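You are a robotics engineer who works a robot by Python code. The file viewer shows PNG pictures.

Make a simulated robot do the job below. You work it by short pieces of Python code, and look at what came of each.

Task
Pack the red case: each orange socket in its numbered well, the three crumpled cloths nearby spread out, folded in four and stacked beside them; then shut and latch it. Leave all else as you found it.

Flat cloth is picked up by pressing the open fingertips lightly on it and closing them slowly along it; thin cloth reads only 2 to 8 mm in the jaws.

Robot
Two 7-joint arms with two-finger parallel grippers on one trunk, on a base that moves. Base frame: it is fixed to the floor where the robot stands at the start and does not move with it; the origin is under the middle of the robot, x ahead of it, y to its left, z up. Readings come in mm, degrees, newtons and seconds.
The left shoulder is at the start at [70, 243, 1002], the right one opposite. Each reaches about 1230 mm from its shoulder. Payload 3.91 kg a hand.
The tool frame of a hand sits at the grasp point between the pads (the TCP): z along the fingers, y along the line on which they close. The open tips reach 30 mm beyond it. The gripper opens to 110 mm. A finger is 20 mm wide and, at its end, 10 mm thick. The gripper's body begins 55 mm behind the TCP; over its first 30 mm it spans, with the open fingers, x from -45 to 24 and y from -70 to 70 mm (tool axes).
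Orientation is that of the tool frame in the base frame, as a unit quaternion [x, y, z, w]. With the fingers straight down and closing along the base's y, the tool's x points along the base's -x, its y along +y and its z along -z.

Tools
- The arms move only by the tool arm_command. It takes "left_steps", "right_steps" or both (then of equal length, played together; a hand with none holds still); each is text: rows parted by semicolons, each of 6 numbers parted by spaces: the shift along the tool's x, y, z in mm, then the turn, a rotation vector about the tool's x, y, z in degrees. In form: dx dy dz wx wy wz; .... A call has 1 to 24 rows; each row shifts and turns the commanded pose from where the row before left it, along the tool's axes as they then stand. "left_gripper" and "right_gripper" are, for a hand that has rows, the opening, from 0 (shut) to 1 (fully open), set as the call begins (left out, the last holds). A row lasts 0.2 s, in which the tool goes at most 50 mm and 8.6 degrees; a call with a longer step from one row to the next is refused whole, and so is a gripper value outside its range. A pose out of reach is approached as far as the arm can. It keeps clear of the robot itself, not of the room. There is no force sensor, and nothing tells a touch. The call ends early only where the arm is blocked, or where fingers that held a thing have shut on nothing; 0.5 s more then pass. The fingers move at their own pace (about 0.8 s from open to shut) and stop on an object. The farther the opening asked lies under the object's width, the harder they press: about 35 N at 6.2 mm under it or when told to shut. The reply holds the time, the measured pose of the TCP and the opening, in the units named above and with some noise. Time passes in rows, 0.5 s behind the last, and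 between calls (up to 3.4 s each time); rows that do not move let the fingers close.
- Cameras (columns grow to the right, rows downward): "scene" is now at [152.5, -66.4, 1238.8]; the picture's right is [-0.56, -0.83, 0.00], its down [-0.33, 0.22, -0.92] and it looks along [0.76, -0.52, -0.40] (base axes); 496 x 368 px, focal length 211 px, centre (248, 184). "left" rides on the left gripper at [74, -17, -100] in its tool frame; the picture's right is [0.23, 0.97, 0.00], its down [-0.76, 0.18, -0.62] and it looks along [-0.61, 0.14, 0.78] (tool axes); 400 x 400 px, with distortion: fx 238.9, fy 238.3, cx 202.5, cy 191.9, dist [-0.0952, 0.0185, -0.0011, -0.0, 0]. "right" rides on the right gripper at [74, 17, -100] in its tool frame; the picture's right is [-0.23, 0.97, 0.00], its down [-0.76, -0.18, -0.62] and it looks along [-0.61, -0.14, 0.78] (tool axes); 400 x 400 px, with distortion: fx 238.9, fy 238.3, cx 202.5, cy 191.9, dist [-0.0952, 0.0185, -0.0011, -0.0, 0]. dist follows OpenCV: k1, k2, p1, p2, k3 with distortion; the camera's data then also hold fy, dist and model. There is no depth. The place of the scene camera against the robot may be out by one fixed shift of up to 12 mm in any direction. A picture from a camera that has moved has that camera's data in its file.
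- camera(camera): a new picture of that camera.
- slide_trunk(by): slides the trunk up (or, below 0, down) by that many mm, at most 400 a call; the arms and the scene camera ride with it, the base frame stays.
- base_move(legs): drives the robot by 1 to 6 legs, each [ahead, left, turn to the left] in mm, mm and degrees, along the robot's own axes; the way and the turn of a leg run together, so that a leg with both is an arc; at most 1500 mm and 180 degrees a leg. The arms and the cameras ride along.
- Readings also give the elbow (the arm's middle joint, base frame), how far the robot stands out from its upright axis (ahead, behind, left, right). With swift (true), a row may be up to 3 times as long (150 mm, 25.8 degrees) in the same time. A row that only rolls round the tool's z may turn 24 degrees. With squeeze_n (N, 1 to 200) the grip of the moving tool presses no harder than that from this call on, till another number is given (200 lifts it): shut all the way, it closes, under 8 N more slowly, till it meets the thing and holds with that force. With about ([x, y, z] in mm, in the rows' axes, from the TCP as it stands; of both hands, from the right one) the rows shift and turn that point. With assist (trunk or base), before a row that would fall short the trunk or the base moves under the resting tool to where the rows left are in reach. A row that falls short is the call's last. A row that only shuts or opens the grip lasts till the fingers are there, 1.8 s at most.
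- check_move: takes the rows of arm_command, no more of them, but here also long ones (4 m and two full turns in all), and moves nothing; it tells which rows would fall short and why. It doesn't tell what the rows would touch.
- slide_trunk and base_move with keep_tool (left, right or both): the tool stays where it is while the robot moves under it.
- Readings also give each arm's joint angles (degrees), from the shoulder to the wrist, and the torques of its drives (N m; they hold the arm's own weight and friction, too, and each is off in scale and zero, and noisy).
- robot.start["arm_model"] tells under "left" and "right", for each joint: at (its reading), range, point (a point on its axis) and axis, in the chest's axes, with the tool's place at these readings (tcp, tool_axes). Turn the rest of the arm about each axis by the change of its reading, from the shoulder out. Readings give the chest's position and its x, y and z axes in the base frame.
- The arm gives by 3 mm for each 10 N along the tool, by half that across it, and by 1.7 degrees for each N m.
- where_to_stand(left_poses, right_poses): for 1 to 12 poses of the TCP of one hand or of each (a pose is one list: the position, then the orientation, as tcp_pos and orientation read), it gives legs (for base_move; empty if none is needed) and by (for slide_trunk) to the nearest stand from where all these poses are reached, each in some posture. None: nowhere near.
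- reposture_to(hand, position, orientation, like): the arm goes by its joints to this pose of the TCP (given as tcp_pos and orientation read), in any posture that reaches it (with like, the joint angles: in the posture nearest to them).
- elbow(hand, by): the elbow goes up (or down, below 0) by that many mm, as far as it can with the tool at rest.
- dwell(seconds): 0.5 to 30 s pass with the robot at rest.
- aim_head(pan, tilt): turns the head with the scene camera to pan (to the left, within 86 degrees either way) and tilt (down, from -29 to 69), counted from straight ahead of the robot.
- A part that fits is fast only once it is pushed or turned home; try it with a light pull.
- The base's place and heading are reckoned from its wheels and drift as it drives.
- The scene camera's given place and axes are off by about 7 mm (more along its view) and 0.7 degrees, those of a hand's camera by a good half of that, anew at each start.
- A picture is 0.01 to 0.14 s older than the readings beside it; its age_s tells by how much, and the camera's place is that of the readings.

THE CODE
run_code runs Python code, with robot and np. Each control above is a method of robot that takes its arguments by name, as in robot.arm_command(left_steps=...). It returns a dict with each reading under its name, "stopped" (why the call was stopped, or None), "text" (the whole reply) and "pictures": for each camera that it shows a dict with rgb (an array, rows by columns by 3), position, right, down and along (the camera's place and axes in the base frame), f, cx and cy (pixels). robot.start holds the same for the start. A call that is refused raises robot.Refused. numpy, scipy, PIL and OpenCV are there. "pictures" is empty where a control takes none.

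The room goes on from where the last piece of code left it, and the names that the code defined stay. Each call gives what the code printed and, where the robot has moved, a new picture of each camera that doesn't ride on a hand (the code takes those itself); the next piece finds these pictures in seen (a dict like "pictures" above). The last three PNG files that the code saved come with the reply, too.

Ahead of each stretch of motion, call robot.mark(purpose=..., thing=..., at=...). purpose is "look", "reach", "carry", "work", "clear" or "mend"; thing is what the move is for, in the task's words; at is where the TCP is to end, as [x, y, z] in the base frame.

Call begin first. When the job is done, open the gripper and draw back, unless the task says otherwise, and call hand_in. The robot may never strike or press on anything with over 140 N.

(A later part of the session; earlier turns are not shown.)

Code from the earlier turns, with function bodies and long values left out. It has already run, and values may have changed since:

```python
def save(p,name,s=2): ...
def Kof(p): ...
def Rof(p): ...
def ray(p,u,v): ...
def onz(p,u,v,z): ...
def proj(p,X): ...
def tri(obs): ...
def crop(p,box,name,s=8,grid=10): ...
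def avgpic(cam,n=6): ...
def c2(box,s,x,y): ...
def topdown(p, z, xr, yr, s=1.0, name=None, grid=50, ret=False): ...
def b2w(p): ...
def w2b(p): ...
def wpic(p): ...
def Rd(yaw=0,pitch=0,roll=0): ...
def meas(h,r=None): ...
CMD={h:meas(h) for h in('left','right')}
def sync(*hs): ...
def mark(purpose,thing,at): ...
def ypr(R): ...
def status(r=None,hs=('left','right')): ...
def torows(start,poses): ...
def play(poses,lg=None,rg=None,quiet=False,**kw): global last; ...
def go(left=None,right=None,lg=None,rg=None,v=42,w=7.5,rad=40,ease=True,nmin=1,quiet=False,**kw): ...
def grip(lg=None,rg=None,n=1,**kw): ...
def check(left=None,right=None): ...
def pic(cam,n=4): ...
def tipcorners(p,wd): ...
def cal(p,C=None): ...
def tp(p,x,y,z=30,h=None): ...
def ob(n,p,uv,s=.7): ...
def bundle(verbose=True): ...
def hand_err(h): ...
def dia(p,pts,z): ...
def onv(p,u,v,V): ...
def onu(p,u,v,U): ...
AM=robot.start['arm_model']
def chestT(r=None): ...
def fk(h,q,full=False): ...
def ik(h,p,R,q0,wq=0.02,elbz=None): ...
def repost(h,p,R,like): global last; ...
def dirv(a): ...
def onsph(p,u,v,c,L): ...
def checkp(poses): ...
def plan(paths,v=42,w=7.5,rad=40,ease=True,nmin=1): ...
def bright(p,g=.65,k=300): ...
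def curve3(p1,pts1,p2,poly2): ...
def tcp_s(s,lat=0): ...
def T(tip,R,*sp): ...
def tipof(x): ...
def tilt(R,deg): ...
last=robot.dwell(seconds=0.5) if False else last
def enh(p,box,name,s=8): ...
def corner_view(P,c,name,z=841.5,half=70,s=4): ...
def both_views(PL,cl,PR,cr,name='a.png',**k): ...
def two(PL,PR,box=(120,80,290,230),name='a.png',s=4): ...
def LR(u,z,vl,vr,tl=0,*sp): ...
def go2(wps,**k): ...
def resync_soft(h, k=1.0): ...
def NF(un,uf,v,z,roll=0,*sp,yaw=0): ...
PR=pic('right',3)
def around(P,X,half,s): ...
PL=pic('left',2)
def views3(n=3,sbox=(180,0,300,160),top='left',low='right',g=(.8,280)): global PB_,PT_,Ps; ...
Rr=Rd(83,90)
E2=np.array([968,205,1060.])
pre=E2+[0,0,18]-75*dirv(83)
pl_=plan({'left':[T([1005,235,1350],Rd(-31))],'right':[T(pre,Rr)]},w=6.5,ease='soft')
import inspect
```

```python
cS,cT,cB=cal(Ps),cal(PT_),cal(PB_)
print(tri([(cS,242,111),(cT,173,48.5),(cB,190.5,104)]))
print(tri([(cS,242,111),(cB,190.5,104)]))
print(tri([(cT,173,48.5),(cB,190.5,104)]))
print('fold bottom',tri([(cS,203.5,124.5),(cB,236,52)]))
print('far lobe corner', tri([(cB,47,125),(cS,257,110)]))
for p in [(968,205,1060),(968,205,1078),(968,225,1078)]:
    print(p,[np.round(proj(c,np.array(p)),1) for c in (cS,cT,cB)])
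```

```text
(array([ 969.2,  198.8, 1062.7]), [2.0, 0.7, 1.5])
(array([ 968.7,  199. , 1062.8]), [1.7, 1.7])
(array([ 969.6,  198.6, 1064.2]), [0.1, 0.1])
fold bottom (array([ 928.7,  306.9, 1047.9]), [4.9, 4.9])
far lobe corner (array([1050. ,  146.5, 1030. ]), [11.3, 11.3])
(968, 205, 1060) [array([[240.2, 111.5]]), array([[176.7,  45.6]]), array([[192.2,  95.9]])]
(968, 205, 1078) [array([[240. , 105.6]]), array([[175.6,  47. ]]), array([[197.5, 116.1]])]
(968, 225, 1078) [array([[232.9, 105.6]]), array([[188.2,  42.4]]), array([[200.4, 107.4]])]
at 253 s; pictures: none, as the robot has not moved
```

```python
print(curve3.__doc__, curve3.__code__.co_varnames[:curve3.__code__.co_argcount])
# free edge seen in scene and low cam
sc=[(242,111),(241,104),(238,98),(236.5,88),(234.5,78),(231,66),(228,55)]
lo=[(190.5,104),(196,114),(198,130),(202,143),(210,158),(217,174)]
def rayd(c,u,v):
    p=onz(c,u,v,0.0); return p
def match(cA,ptsA,cB_,ptsB):
    B=np.array(ptsB,float); t=np.linspace(0,len(B)-1,200); Bi=np.c_[np.interp(t,np.arange(len(B)),B[:,0]),np.interp(t,np.arange(len(B)),B[:,1])]
    for a in ptsA:
        best=None
        for b in Bi[::2]:
            p,e=tri([(cA,a[0],a[1]),(cB_,b[0],b[1])])
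            if best is None or e[0]<best[1]: best=(p,e[0],b)
        print(a,np.round(best[0],1),best[1],np.round(best[2],1))
print('edge');match(cB,lo,cS,sc)
print('hem');match(cB,[(190.5,104),(200,90),(210,73),(222,62),(235,53)],cS,[(242,111),(232,113),(222,117),(212,123),(204,124.5)])
for z in (1040,1060,1080,1100):
    print(z,[np.round(onz(cT,a,b,z)[:2],0) for a,b in [(190,55.5),(175,54.5),(166,60),(162,72),(162,95)]])
for z in (1060,1080,1100):
    print('low fold',z,[np.round(onz(cB,a,b,z)[:2],0) for a,b in [(150,70),(162,95),(172,120),(178,140)]])
print(tipof('right') if callable(tipof) else None)
```

```text
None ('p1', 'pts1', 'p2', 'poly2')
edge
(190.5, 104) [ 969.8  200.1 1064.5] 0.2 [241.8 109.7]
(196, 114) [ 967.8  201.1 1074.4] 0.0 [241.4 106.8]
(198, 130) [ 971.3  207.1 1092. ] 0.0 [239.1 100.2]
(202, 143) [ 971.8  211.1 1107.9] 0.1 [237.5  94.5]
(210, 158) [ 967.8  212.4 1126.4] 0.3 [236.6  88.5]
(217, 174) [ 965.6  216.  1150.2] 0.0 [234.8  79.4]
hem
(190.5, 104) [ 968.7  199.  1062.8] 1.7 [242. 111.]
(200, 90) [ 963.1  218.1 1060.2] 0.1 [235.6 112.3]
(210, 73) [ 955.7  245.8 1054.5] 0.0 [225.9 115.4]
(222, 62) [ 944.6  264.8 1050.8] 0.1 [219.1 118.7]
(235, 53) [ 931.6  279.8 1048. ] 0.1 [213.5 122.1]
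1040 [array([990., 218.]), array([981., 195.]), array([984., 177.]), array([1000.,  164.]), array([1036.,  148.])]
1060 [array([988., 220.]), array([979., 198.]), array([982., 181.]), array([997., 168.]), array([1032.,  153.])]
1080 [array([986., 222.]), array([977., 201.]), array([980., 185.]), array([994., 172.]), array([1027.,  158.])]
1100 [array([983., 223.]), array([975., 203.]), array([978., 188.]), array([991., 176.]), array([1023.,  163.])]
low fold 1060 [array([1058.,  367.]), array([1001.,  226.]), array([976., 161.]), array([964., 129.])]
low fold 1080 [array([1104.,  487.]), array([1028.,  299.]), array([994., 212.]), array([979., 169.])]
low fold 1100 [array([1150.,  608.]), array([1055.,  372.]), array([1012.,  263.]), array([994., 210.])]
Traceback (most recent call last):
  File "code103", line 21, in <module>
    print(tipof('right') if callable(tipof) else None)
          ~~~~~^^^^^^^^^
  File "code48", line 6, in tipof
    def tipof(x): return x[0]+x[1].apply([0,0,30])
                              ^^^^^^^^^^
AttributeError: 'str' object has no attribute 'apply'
at 253 s; pictures: none, as the robot has not moved
```

```python
R=Rd(85,90); d=dirv(85)
tipF=np.array([960.5,225,1079.])
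mark('reach','second corner of the orange cloth',tipF-30*np.array([d[0],d[1],0]))
d3=np.array([d[0],d[1],0.])
w1=T(tipF-d3*62,R,120); w2=T(tipF-d3*30,R,70)
go(right=[w1,w2],rg=28,ease='soft')
views3(1)
```

```text
rows 5 t 254.7
right p [ 955.3  165.1 1080. ] ypr [-141.1   89.8 -134.1] err [ 0.1 -0.1  1. ] w 28.2 elb [ 678.5 -456.1 1114. ] q [79.0, 51.9, -87.3, 115.7, -2.1, 20.7, 82.2]
at 255 s; pictures: scene, a.png, b.png, c.png
```

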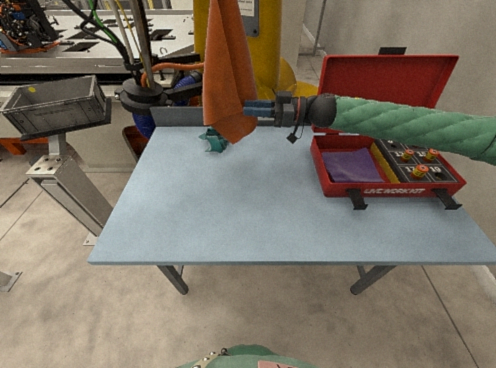

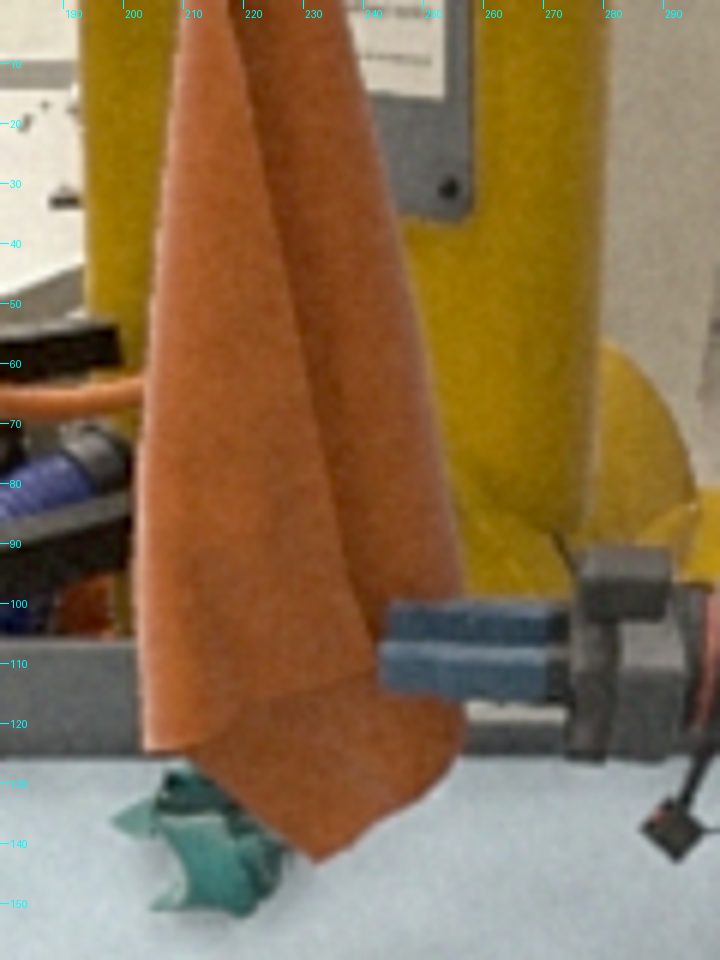

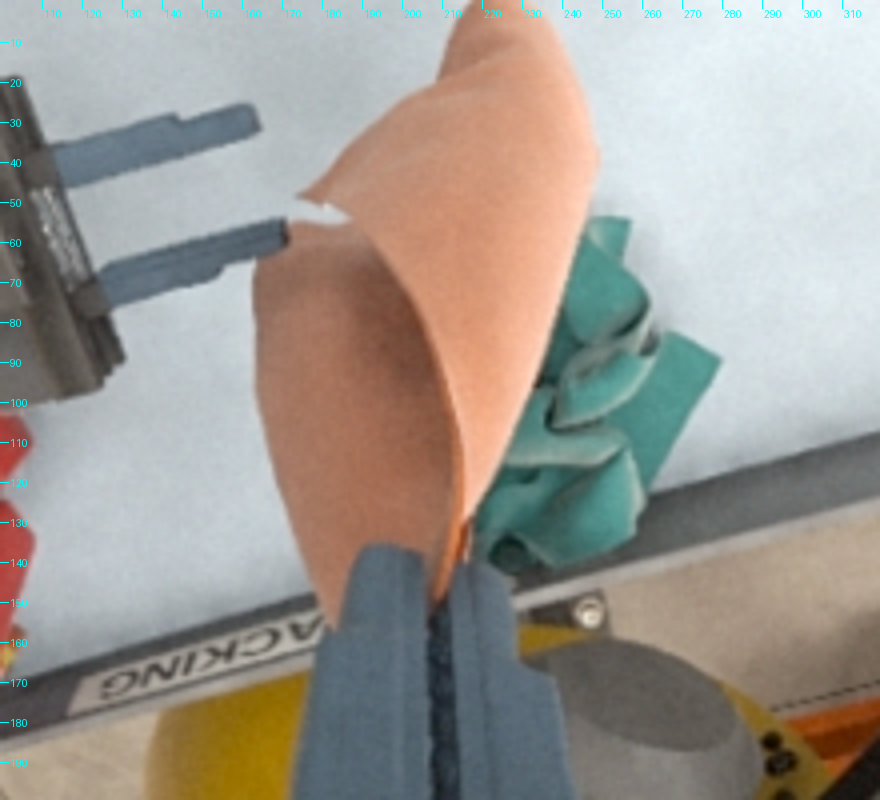

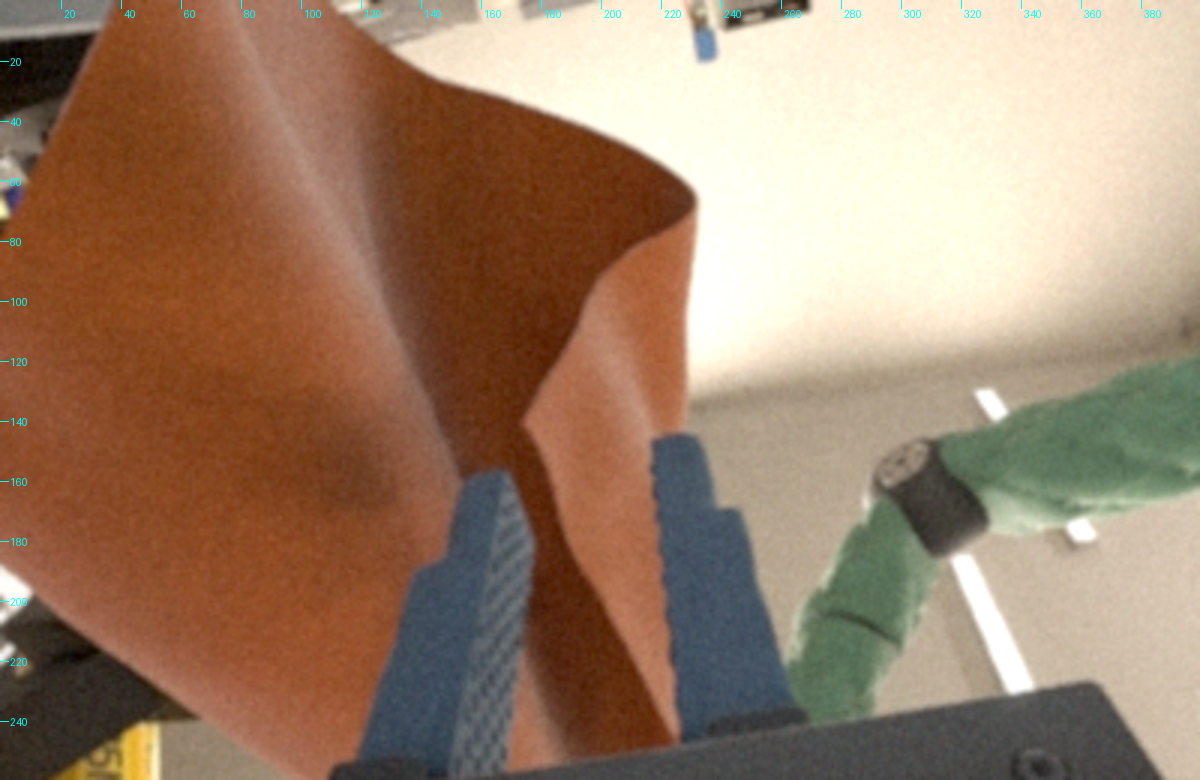

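```python
tipF=np.array([961.5,225,1078.])
go(right=[T(tipF,R,60)],ease='soft')
views3(1)
```

```text
rows 5 t 256.3
right p [ 959.3  195.1 1078.5] ypr [-141.1   89.9 -134.1] err [0.4 0.  0.5] w 28.2 elb [ 699.1 -435.4 1111. ] q [79.1, 48.8, -87.5, 114.8, -2.2, 18.5, 82.2]
at 256 s; pictures: scene, a.png, b.png, c.png
```

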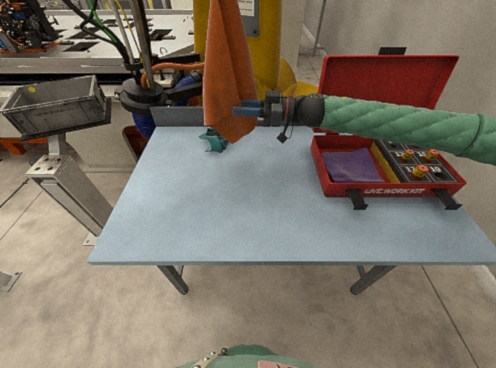

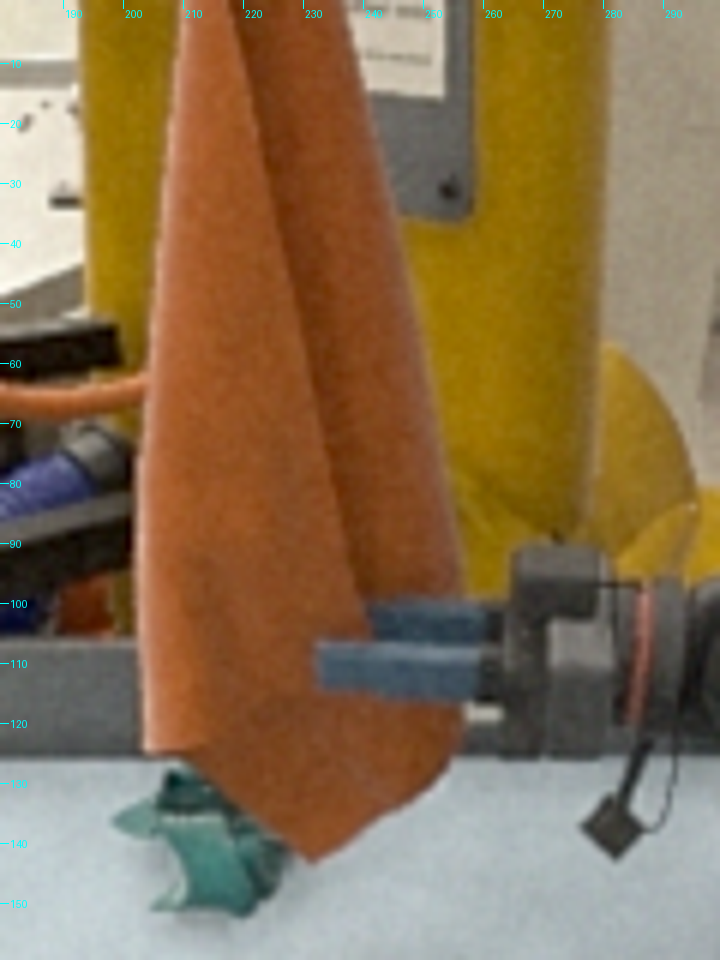

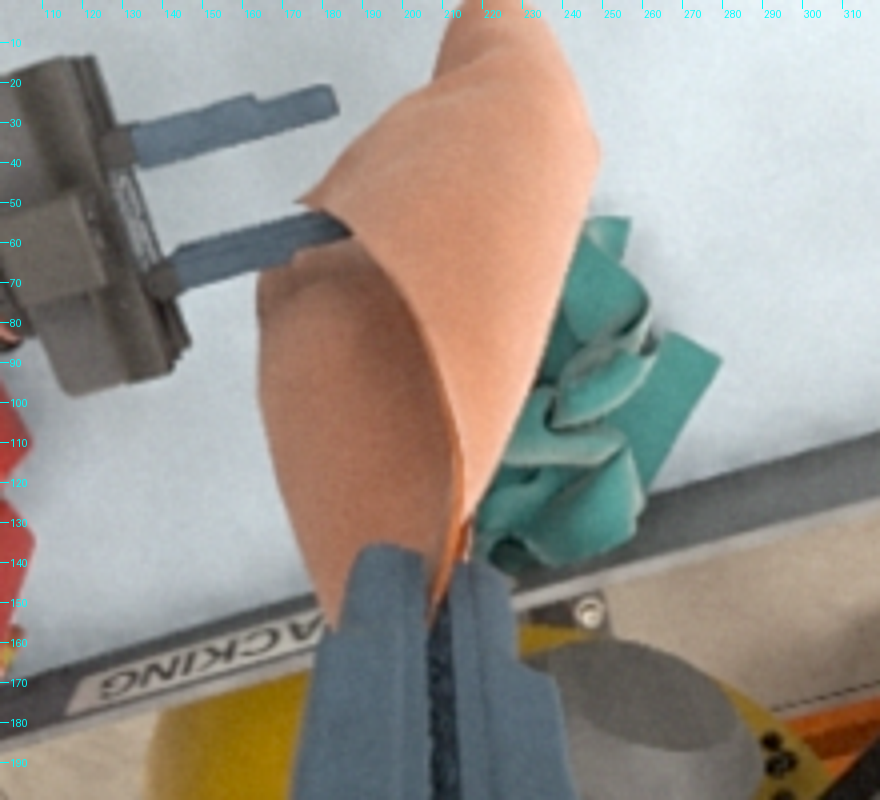

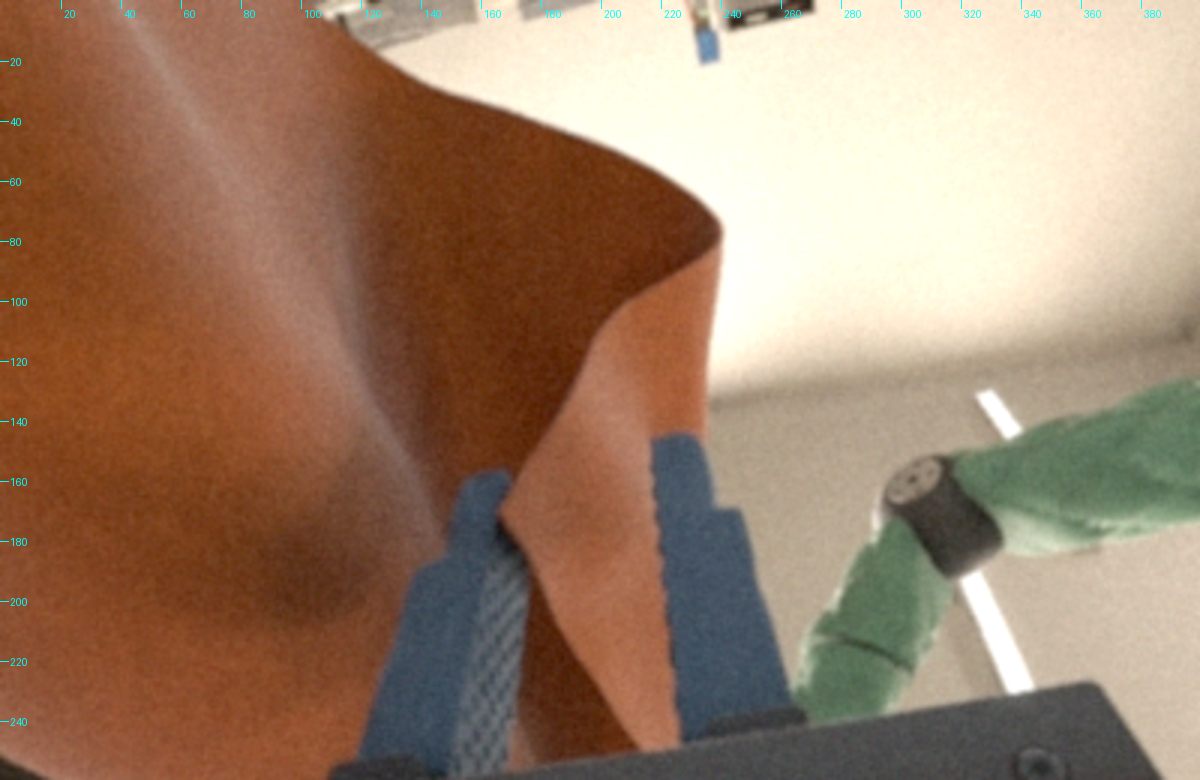

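```python
mark('work','second corner of the orange cloth',CMD['right'][0])
grip(rg=0,squeeze_n=25)
views3(1)
import inspect
```

```text
rows 1 t 258.2
right p [ 959.9  194.8 1078.6] ypr [38.9 89.8 45.9] err [ 1.  -0.3  0.6] w 1.9 elb [ 699.2 -435.4 1113. ] q [79.4, 48.8, -87.8, 114.7, -2.2, 18.5, 82.6]
at 258 s; pictures: scene, a.png, b.png, c.png
```

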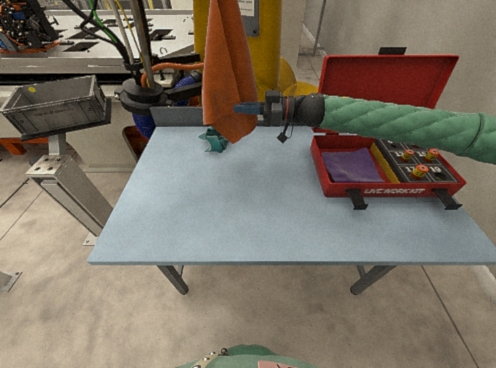

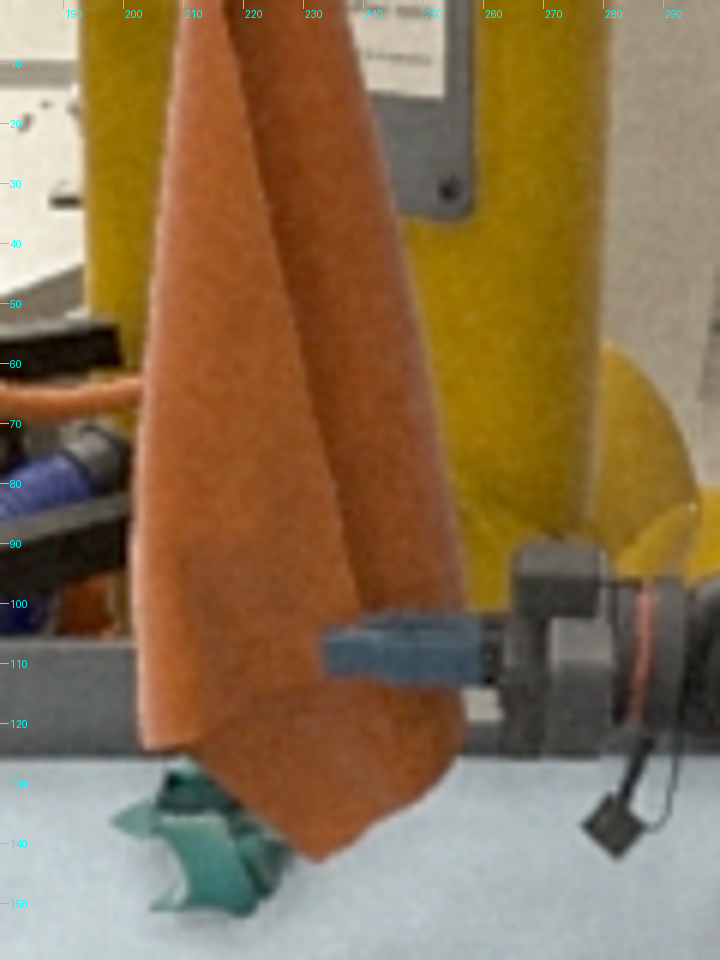

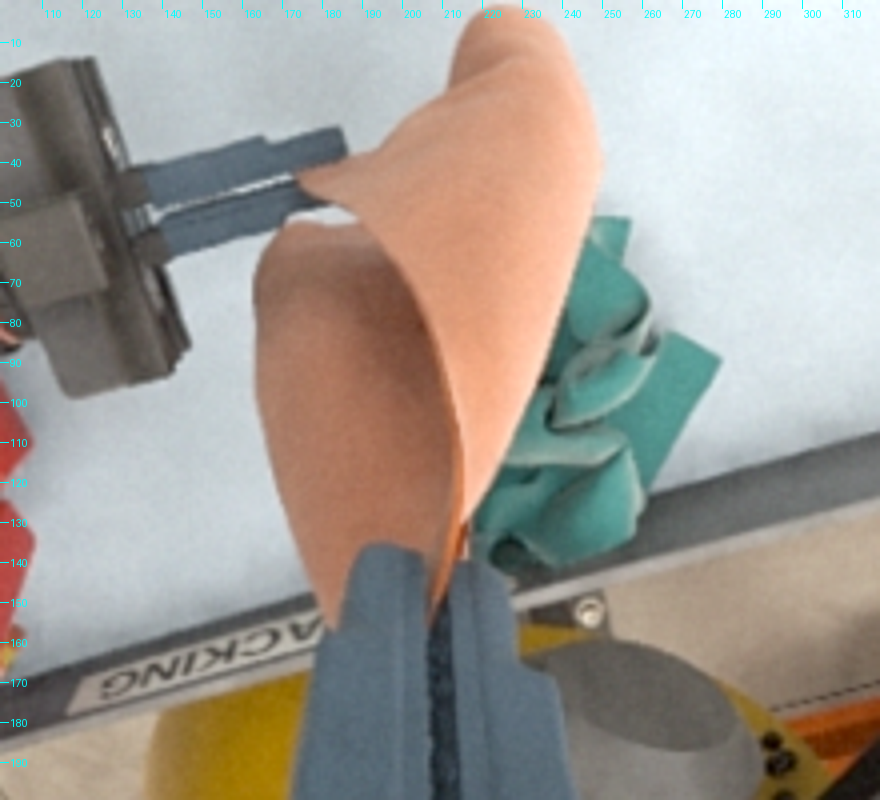

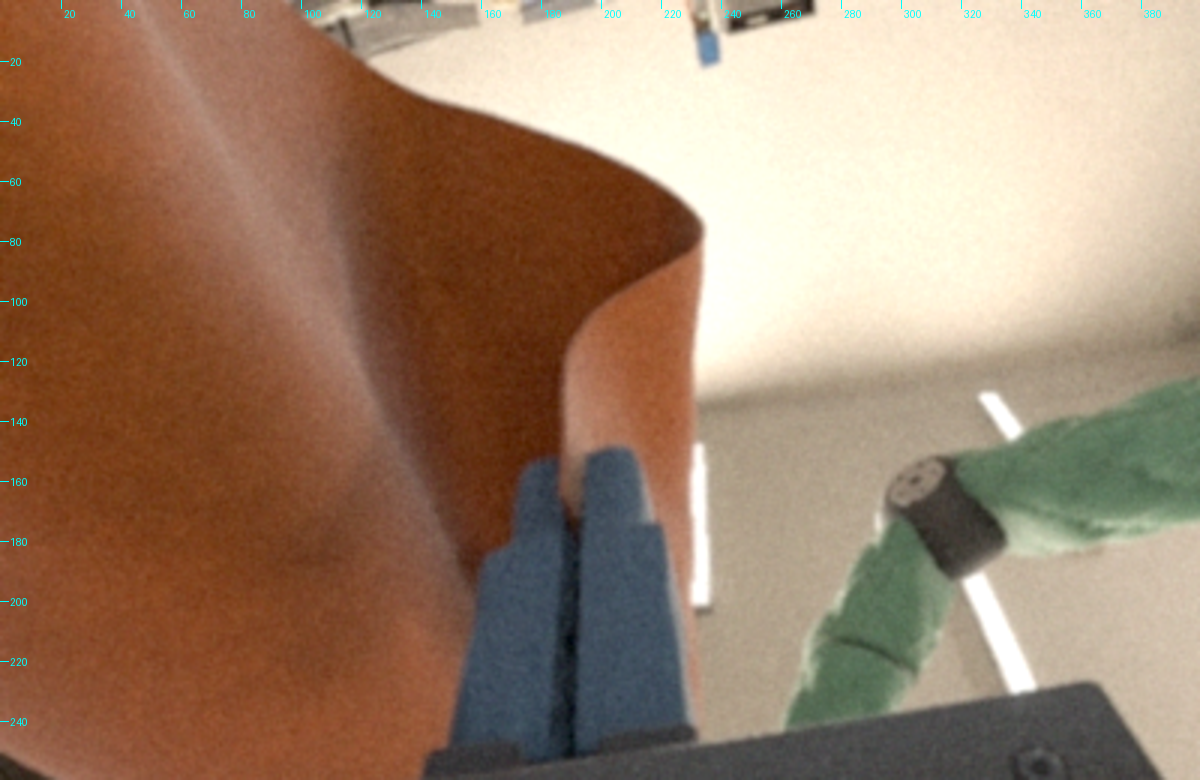

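```python
from scipy.spatial.transform import Rotation as Rot
for h in ('left','right'):
    print(h,[j['range'] for j in robot.start['arm_model'][h]['joints']] if 'joints' in robot.start['arm_model'][h] else robot.start['arm_model'][h].keys())
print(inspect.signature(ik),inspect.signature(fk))
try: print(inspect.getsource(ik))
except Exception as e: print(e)
def tiltaz(R,deg,az):
    d=np.array([np.cos(np.radians(az)),np.sin(np.radians(az)),0]); ax=np.cross([0,0,-1],d)
    return Rot.from_rotvec(ax*np.radians(deg))*R
print(tiltaz(Rd(0),20,0).apply([0,0,1]),tilt(Rd(0),20).apply([0,0,1]))
Lw=[T((1005,250,1350),Rd(-10,0)),T((1005,290,1310),Rd(30,-12)),T((1005,318,1225),Rd(70,-25))]
Rw=[T((975,185,1098),Rd(55,88)),T((995,110,1140),Rd(55,55)),T((1005,52,1225),Rd(90,0))]
pp=plan({'left':Lw,'right':Rw},ease='soft')
print(type(pp),{k:len(v) for k,v in pp.items()})
for a,b in zip(pp['left'],pp['right']): print(np.round(tipof(a)),np.round(tipof(b)),round(np.linalg.norm(tipof(a)-tipof(b))))
print(checkp(pp))
```

```text
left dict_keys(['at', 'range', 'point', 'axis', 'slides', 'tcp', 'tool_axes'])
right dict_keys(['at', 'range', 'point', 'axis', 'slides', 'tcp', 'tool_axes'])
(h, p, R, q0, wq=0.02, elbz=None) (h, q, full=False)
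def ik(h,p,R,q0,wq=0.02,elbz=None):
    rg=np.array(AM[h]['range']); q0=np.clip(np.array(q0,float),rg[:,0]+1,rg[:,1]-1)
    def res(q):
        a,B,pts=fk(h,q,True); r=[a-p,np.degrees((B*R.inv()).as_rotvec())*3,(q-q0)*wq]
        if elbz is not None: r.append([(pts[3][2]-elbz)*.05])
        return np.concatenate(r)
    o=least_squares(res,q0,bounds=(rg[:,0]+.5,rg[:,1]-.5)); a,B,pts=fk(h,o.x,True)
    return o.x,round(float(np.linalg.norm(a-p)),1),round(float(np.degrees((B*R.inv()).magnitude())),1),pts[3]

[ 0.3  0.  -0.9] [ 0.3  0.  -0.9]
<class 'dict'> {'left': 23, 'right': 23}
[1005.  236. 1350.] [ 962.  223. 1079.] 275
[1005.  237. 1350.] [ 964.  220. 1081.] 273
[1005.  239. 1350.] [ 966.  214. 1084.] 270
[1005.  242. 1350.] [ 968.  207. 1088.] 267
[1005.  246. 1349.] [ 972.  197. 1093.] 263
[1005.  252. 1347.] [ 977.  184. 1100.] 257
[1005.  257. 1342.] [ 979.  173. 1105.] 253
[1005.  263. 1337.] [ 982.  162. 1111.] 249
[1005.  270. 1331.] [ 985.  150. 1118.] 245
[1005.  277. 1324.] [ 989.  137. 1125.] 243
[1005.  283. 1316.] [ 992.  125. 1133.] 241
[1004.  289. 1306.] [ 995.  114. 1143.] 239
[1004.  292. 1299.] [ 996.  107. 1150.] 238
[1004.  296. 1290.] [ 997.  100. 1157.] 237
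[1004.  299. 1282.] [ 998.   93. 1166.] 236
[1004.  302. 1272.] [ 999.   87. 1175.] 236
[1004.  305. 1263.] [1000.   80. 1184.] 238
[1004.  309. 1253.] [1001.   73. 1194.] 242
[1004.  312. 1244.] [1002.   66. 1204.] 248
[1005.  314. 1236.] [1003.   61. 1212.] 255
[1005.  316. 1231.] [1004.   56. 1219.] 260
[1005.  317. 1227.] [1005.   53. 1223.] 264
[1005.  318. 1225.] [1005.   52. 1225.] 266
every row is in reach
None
at 258 s; pictures: scene
```

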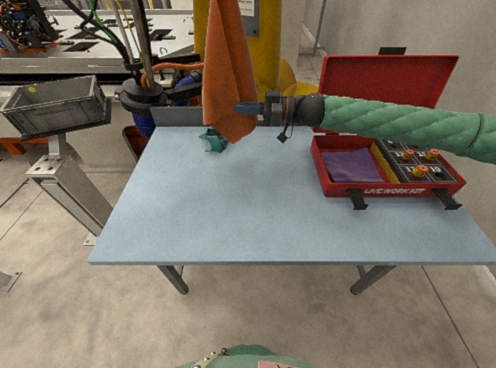

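```python
print(AM['right']['range'])
def simq(h,poses,q0=None,every=2):
    q=np.array(last[h+'_joints'] if q0 is None and (h+'_joints') in last else q0,float)
    for i,(p,R) in enumerate(poses):
        q,e1,e2,el=ik(h,p,R,q)
        if i%every==0 or i==len(poses)-1: print(i,np.round(q),e1,e2,np.round(el))
    return q
print([k for k in last.keys()])
Lw=[T((1005,250,1350),Rd(-10,0)),T((1005,295,1325),Rd(30,-12)),T((1005,318,1235),Rd(70,-25))]
Rw=[T((975,185,1102),Rd(52,88)),T((995,105,1160),Rd(55,55)),T((1005,52,1235),Rd(90,0))]
pp=plan({'left':Lw,'right':Rw},ease='soft')
qr=simq('right',pp['right'],[79.4,48.8,-87.8,114.7,-2.2,18.5,82.6],1)
ql=simq('left',pp['left'],[120.1,27.2,-89.6,86.6,116.3,-105.2,31.7],4)
```

```text
[[-66.0, 170.0], [-23.0, 147.0], [-147.0, 147.0], [2.0, 144.0], [-164.0, 164.0], [-115.0, 115.0], [-172.0, 172.0]]
['stopped', 'text', 'time_s', 'left_tcp_pos', 'left_orientation', 'left_gripper_width', 'left_joint angles', 'left_joint torques', 'left_elbow', 'right_tcp_pos', 'right_orientation', 'right_gripper_width', 'right_joint angles', 'right_joint torques', 'right_elbow', "right joints allow a turn about the tool's z of", 'trunk travel left (down, up)', 'robot x, y, heading', 'stands out', 'chest position', 'chest axes', 'head pan, tilt', 'pictures']
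0 [ 78.  49. -87. 114.  -2.  18.  82.] 0.0 0.0 [ 700. -435. 1107.]
1 [ 78.  50. -87. 116.  -2.  14.  82.] 0.0 0.0 [ 695. -440. 1107.]
2 [ 78.  51. -87. 118.  -2.   9.  82.] 0.0 0.0 [ 689. -446. 1107.]
3 [ 78.  52. -86. 120.  -2.   1.  82.] 0.0 0.0 [ 682. -452. 1107.]
4 [ 77.  52. -85. 123.  -2.  -8.  82.] 0.0 0.0 [ 676. -458. 1107.]
5 [ 78.  53. -85. 126.  -1. -18.  83.] 0.0 0.0 [ 672. -461. 1109.]
6 [ 83.  54. -89. 127.   4. -22.  81.] 0.0 0.0 [ 671. -467. 1141.]
7 [ 95.  55. -98. 127.  15. -21.  77.] 0.0 0.0 [ 667. -471. 1205.]
8 [ 108.   54. -110.  126.   27.  -18.   72.] 0.0 0.0 [ 658. -469. 1276.]
9 [ 122.   51. -123.  125.   38.  -13.   69.] 0.0 0.0 [ 644. -453. 1359.]
10 [ 137.   44. -139.  123.   45.   -6.   70.] 0.0 0.0 [ 622. -413. 1457.]
11 [ 130.   50. -127.  121.   94.  -19.   19.] 0.0 0.0 [ 624. -445. 1405.]
12 [ 128.   50. -122.  119.  105.  -28.    5.] 0.0 0.0 [ 628. -447. 1396.]
13 [ 128.   49. -119.  116.  112.  -37.   -4.] 0.0 0.0 [ 634. -441. 1399.]
14 [ 128.   48. -118.  113.  116.  -45.  -10.] 0.0 0.0 [ 641. -431. 1407.]
15 [ 128.   46. -117.  110.  119.  -52.  -16.] 0.0 0.0 [ 648. -418. 1418.]
16 [ 129.   44. -117.  108.  121.  -59.  -20.] 0.0 0.0 [ 655. -403. 1430.]
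17 [ 130.   42. -117.  105.  122.  -66.  -25.] 0.0 0.0 [ 662. -386. 1443.]
18 [ 131.   39. -117.  102.  123.  -73.  -29.] 0.0 0.0 [ 669. -367. 1457.]
19 [ 131.   37. -118.  100.  124.  -78.  -32.] 0.0 0.0 [ 674. -352. 1467.]
20 [ 132.   36. -118.   99.  124.  -81.  -34.] 0.0 0.0 [ 678. -341. 1474.]
21 [ 132.   35. -118.   98.  123.  -84.  -36.] 0.0 0.0 [ 680. -333. 1479.]
22 [ 132.   34. -118.   97.  123.  -85.  -37.] 0.0 0.0 [ 681. -329. 1481.]
0 [ 120.   27.  -90.   86.  116. -105.   32.] 0.0 0.0 [ 751.  643. 1428.]
4 [ 121.   27.  -92.   86.  117. -104.   44.] 0.0 0.0 [ 744.  650. 1434.]
8 [ 122.   29.  -95.   85.  122. -104.   66.] 0.0 0.0 [ 735.  666. 1435.]
12 [ 121.   33.  -99.   86.  129. -100.   89.] 0.0 0.0 [ 724.  695. 1423.]
16 [ 120.   37. -101.   90.  132.  -92.  105.] 0.0 0.0 [ 712.  730. 1402.]
20 [ 119.   41. -103.   93.  133.  -84.  118.] 0.0 0.0 [ 697.  761. 1383.]
22 [ 119.   42. -103.   94.  133.  -82.  120.] 0.0 0.0 [ 694.  766. 1380.]
at 258 s; pictures: none, as the robot has not moved
```

```python
def Rpt(az,el,R0=None):
    pass
for Rw in ([T((975,185,1102),Rd(48,85)),T((995,110,1155),Rd(38,50)),T((1005,52,1235),Rd(90,0))],
           [T((975,185,1102),Rd(50,82)),T((995,110,1155),Rd(60,45,-22)),T((1005,52,1235),Rd(90,0))],
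           [T((975,185,1102),Rd(50,82)),T((995,110,1155),Rd(60,45,22)),T((1005,52,1235),Rd(90,0))]):
    pp=plan({'left':Lw,'right':Rw},ease='soft')
    print(len(pp['right']),np.round(Rw[1][1].apply([0,0,1]),2))
    qr=simq('right',pp['right'],last['right_joint angles'],2)
```

```text
24 [ 0.6  0.5 -0.6]
0 [ 79.  49. -87. 114.  -2.  18.  82.] 0.0 0.0 [ 700. -435. 1108.]
2 [ 79.  51. -88. 118.  -2.   8.  83.] 0.0 0.0 [ 691. -445. 1114.]
4 [ 81.  52. -89. 124.  -1.  -9.  83.] 0.0 0.0 [ 681. -456. 1125.]
6 [ 83.  53. -89. 129.   2. -29.  83.] 0.0 0.0 [ 681. -458. 1141.]
8 [ 100.   53. -101.  129.   27.  -33.   74.] 0.0 0.0 [ 676. -461. 1238.]
10 [ 114.   52. -109.  127.   53.  -36.   60.] 0.0 0.0 [ 663. -454. 1317.]
12 [ 120.   50. -111.  123.   76.  -43.   43.] 0.0 0.0 [ 655. -443. 1361.]
14 [ 121.   49. -108.  117.   95.  -51.   18.] 0.0 0.0 [ 659. -435. 1370.]
16 [ 121.   46. -106.  111.  107.  -62.   -0.] 0.0 0.0 [ 672. -417. 1382.]
18 [ 122.   43. -106.  105.  113.  -74.  -15.] 0.0 0.0 [ 686. -393. 1397.]
20 [ 123.   39. -106.  100.  116.  -85.  -26.] 0.0 0.0 [ 699. -367. 1414.]
22 [ 124.   38. -106.   98.  117.  -91.  -32.] 0.0 0.0 [ 706. -352. 1423.]
23 [ 124.   37. -106.   97.  117.  -92.  -33.] 0.0 0.0 [ 707. -349. 1424.]
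23 [ 0.7  0.4 -0.7]
0 [ 79.  49. -88. 114.  -2.  18.  82.] 0.0 0.0 [ 701. -435. 1109.]
2 [ 81.  51. -89. 118.  -2.   9.  84.] 0.0 0.0 [ 692. -446. 1122.]
4 [ 85.  52. -93. 123.   0.  -8.  85.] 0.0 0.0 [ 684. -457. 1151.]
6 [ 91.  53. -97. 128.   6. -27.  84.] 0.0 0.0 [ 682. -459. 1186.]
8 [ 110.   51. -111.  128.   28.  -30.   71.] 0.0 0.0 [ 674. -450. 1297.]
10 [ 125.   47. -121.  127.   51.  -34.   58.] 0.0 0.0 [ 656. -426. 1392.]
12 [ 133.   43. -126.  123.   73.  -39.   39.] 0.0 0.0 [ 640. -402. 1451.]
14 [ 133.   43. -122.  117.   97.  -47.   10.] 0.0 0.0 [ 641. -400. 1451.]
16 [ 132.   42. -119.  111.  110.  -59.  -10.] 0.0 0.0 [ 654. -387. 1452.]
18 [ 131.   39. -117.  104.  118.  -73.  -24.] 0.0 0.0 [ 669. -363. 1462.]
20 [ 131.   36. -117.   99.  121.  -82.  -33.] 0.0 0.0 [ 680. -342. 1470.]
22 [ 131.   35. -117.   97.  122.  -86.  -36.] 0.0 0.0 [ 685. -332. 1474.]
23 [ 0.   0.8 -0.7]
0 [ 79.  49. -88. 114.  -2.  18.  82.] 0.0 0.0 [ 701. -435. 1109.]
2 [ 81.  51. -89. 118.  -2.   9.  84.] 0.0 0.0 [ 692. -445. 1122.]
4 [ 85.  52. -93. 123.   0.  -8.  85.] 0.0 0.0 [ 684. -456. 1150.]
6 [ 90.  53. -96. 128.   5. -26.  84.] 0.0 0.0 [ 682. -459. 1180.]
8 [ 117.   50. -121.  124.   24.   -8.   81.] 0.0 0.0 [ 665. -446. 1332.]
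10 [ 137.   39. -144.  117.   25.   14.   91.] 0.0 0.0 [ 642. -377. 1478.]
12 [ 140.   35. -146.  109.    7.   34.  111.] 0.0 0.0 [ 638. -347. 1510.]
14 [ 142.   32. -146.  105.   -5.   45.  121.] 0.0 0.0 [ 635. -321. 1535.]
16 [ 145.   28. -146.  102.  -17.   54.  126.] 0.0 0.0 [ 628. -289. 1563.]
18 [ 147.   24. -146.   99.  -26.   61.  128.] 0.0 0.0 [ 620. -254. 1588.]
20 [ 149.   21. -146.   98.  -32.   67.  127.] 0.0 0.0 [ 615. -229. 1603.]
22 [ 149.   20. -146.   97.  -35.   69.  127.] 0.0 0.0 [ 613. -219. 1609.]
at 258 s; pictures: none, as the robot has not moved
```

```python
Rw=[T((975,185,1102),Rd(48,85)),T((995,110,1155),Rd(38,50)),T((1003,52,1235),Rd(90,0))]
Lw=[T((1005,250,1350),Rd(-10,0)),T((1005,295,1325),Rd(30,-12)),T((1003,318,1235),Rd(70,-25))]
mark('work','spread the orange cloth',Rw[-1][0])
go(left=Lw,right=Rw,ease='soft')
P=pic('scene',3); crop(P,(150,0,370,200),'a.png',4)
PL=pic('left',1);PR=pic('right',1); two(PL,PR,(0,0,400,400),'b.png',1.6)
```

```text
rows 24 t 264.2
left p [1008.   330.9 1261.9] ypr [ 69.7 -25.4   0.2] err [ 0.7  1.  -0.3] w 1.9 elb [ 684.   770.4 1383. ] q [119.5, 42.4, -103.1, 95.4, 133.5, -82.1, 120.0]
right p [1003.3   52.3 1266.1] ypr [89.6 -0.2  0. ] err [0.3 0.3 1.1] w 1.9 elb [ 687.7 -348.4 1450. ] q [127.8, 36.6, -110.6, 98.5, 119.2, -89.2, -33.0]
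Traceback (most recent call last):
  File "code110", line 6, in <module>
    PL=pic('left',1);PR=pic('right',1); two(PL,PR,(0,0,400,400),'b.png',1.6)
                                        ~~~^^^^^^^^^^^^^^^^^^^^^^^^^^^^^^^^^
  File "code66", line 10, in two
    x0,y0,x1,y1=box; ims.append(np.array(Image.fromarray(bright(P)['rgb']).crop(box).resize(((x1-x0)*s,(y1-y0)*s),Image.BICUBIC)))
                                         ~~~~~~~~~~~~~~~~~~~~~~~~~~~~~~~~~~~~~~~~~~~~~~~~~~^^^^^^^^^^^^^^^^^^^^^^^^^^^^^^^^^^^^^
TypeError: 'float' object cannot be interpreted as an integer
at 265 s; pictures: scene, a.png
```

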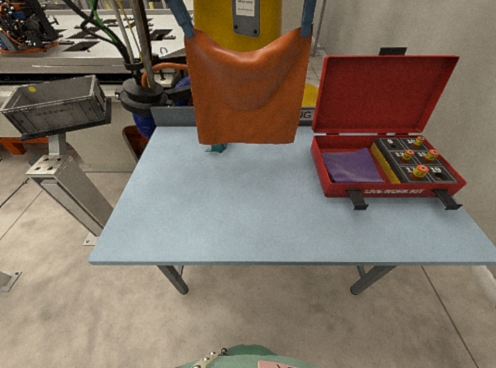

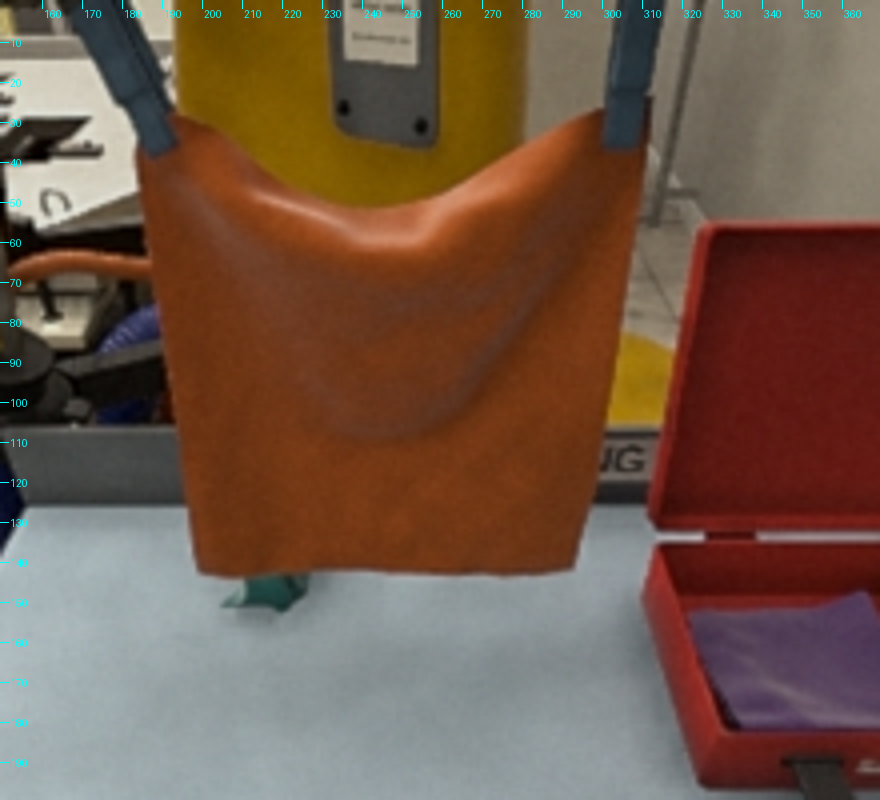

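```python
P=pic('scene',3); c=cal(P)
for nm,pt in dict(BL=(198.5,142.5),BR=(293,141.5),TLc=(183.5,36),TRc=(312,24),tipL=(190,37.5),tipR=(305,37),sag=(243,51.5)).items():
    print(nm,np.round(onu(c,pt[0],pt[1],1003),1))
PL=pic('left',1);PR=pic('right',1); two(PL,PR,(0,0,400,400),'b.png',2)
crop(P,(160,0,330,160),'a.png',6)
```

```text
BL [1003.   357.4  924.2]
BR [1003.    29.1  928.1]
TLc [1003.   338.3 1235.4]
TRc [1003.    37.3 1258.2]
tipL [1003.   323.4 1232.4]
tipR [1003.    48.3 1233. ]
sag [1003.   197.1 1202.7]
at 265 s; pictures: b.png, a.png
```

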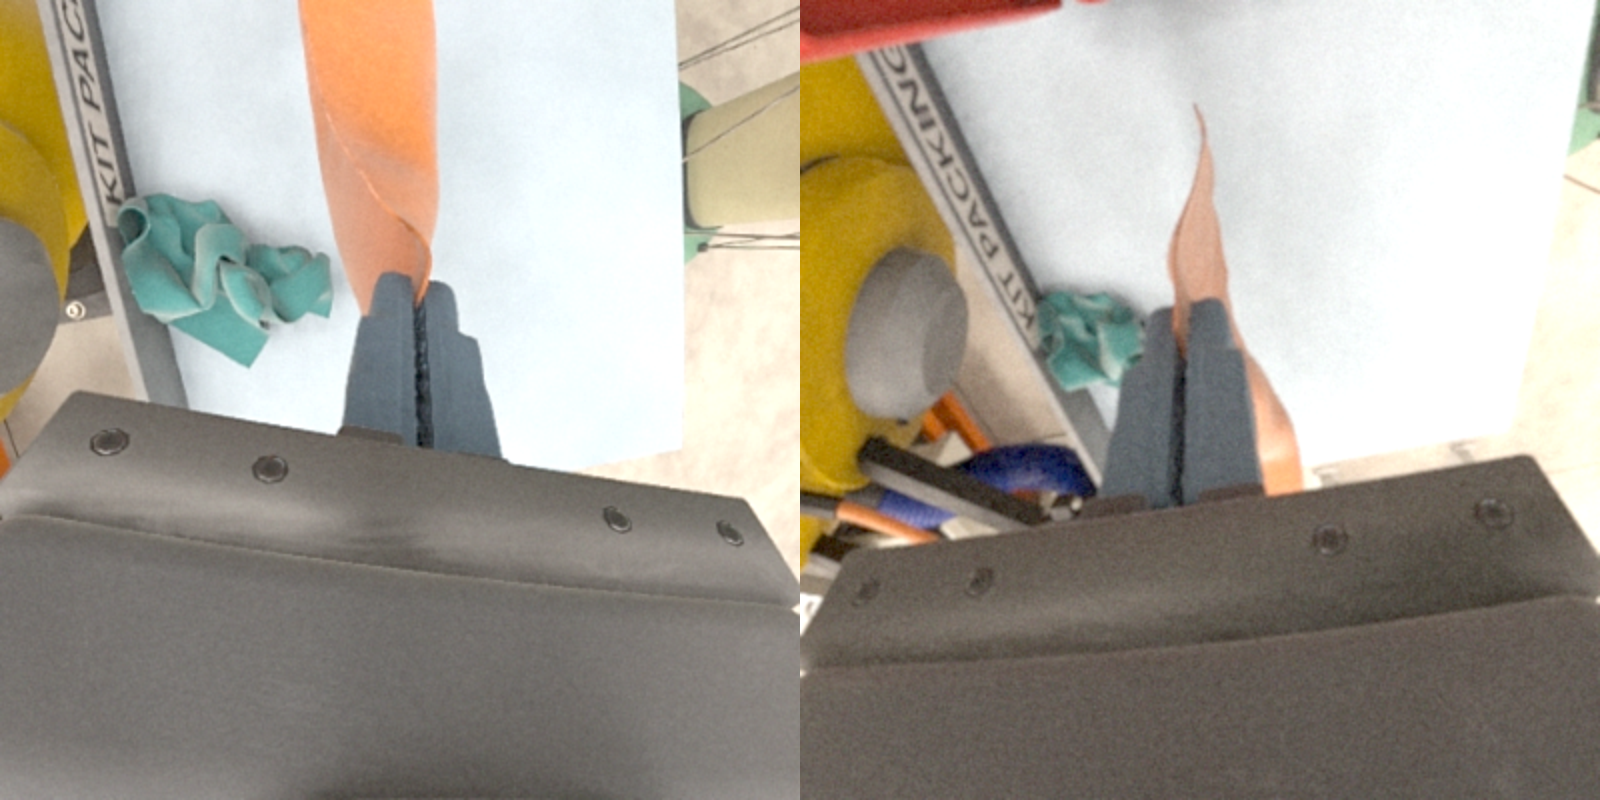

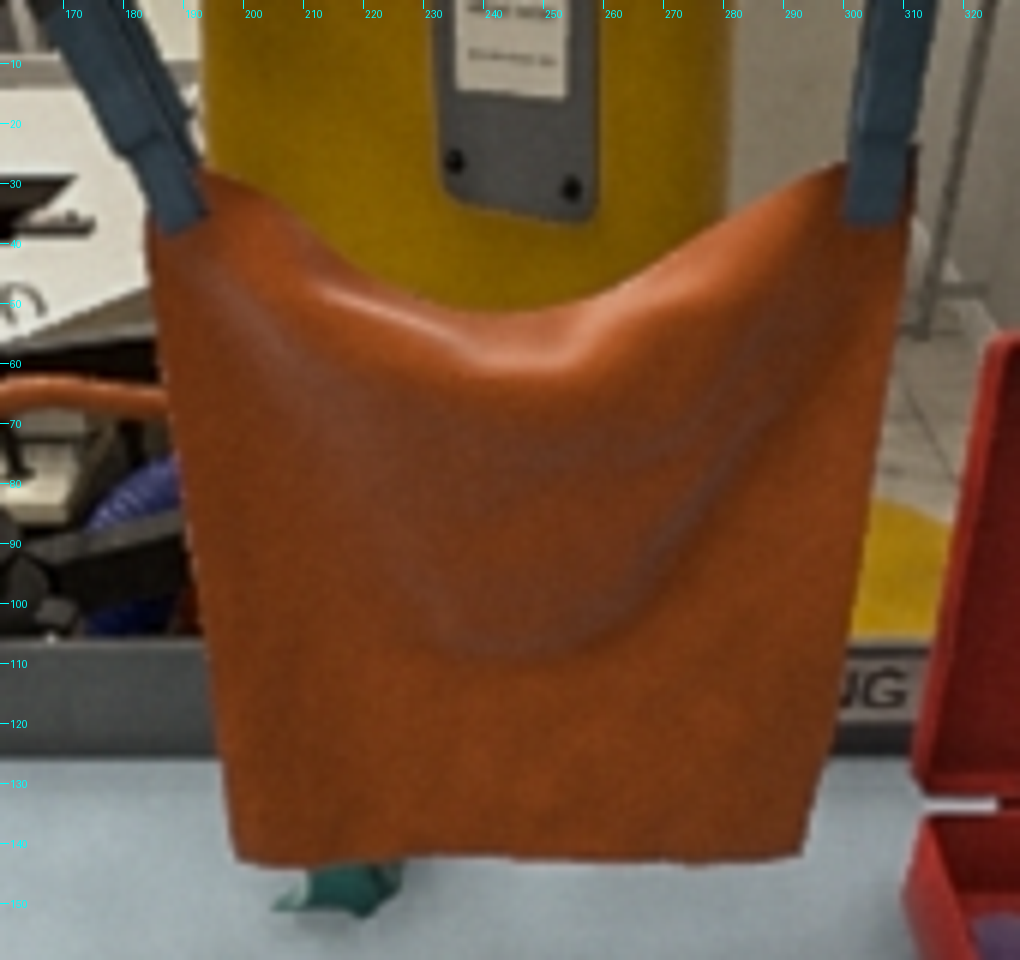

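```python
RL0=Rd(85,-28); RR0=Rd(90,0)
def OL(u,z,tl=0,*sp,vl=322,vr=32): return (T((u,vl,z),tilt(RL0,tl),*sp),T((u,vr,z),tilt(RR0,tl),*sp))
print(LR(800,900,10,20))
a=OL(672,1168)
pp=plan({'left':[OL(900,1215,0,vl=322,vr=38)[0],a[0]],'right':[OL(900,1215,0,vl=322,vr=38)[1],a[1]]},v=34,ease='soft'); print(len(pp['left'])); checkp(pp)
```

```text
((array([800.,  10., 930.]), Rotation.from_matrix(array([[-0.,  1.,  0.],
                            [ 1.,  0.,  0.],
                            [ 0.,  0., -1.]]))), (array([800.,  20., 930.]), Rotation.from_matrix(array([[-0., -1.,  0.],
                            [-1.,  0.,  0.],
                            [-0.,  0., -1.]]))))
15
every row is in reach
at 265 s; pictures: scene
```

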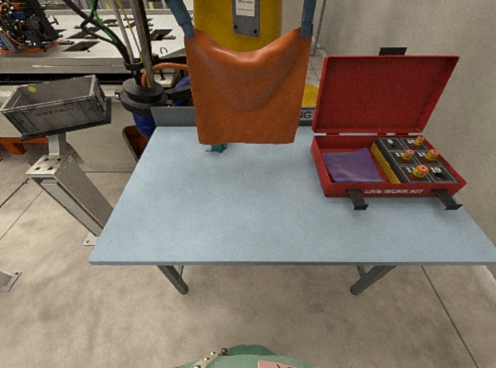

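```python
mark('work','spread the orange cloth',OL(678,1166)[1][0])
go2([OL(900,1215,0,vl=322,vr=38),OL(678,1166)],v=34,ease='soft')
P=pic('scene',3); crop(P,(100,0,400,300),'a.png',3)
PL=pic('left',1);PR=pic('right',1); two(PL,PR,(0,0,400,400),'b.png',2)
```

```text
rows 14 t 268.1
left p [ 679.8  337.  1193.1] ypr [ 84.9 -28.2   0.1] err [0.6 0.9 0.6] w 1.9 elb [ 521.6  900.1 1349. ] q [130.2, 64.0, -105.1, 142.3, 127.3, -63.3, 157.9]
right p [ 677.9   32.7 1197.2] ypr [89.6 -0.2  0. ] err [-0.1  0.7  1.2] w 1.9 elb [ 573.7 -456.3 1444. ] q [138.0, 51.6, -108.8, 141.1, 123.5, -81.5, -7.2]
at 269 s; pictures: scene, a.png, b.png
```

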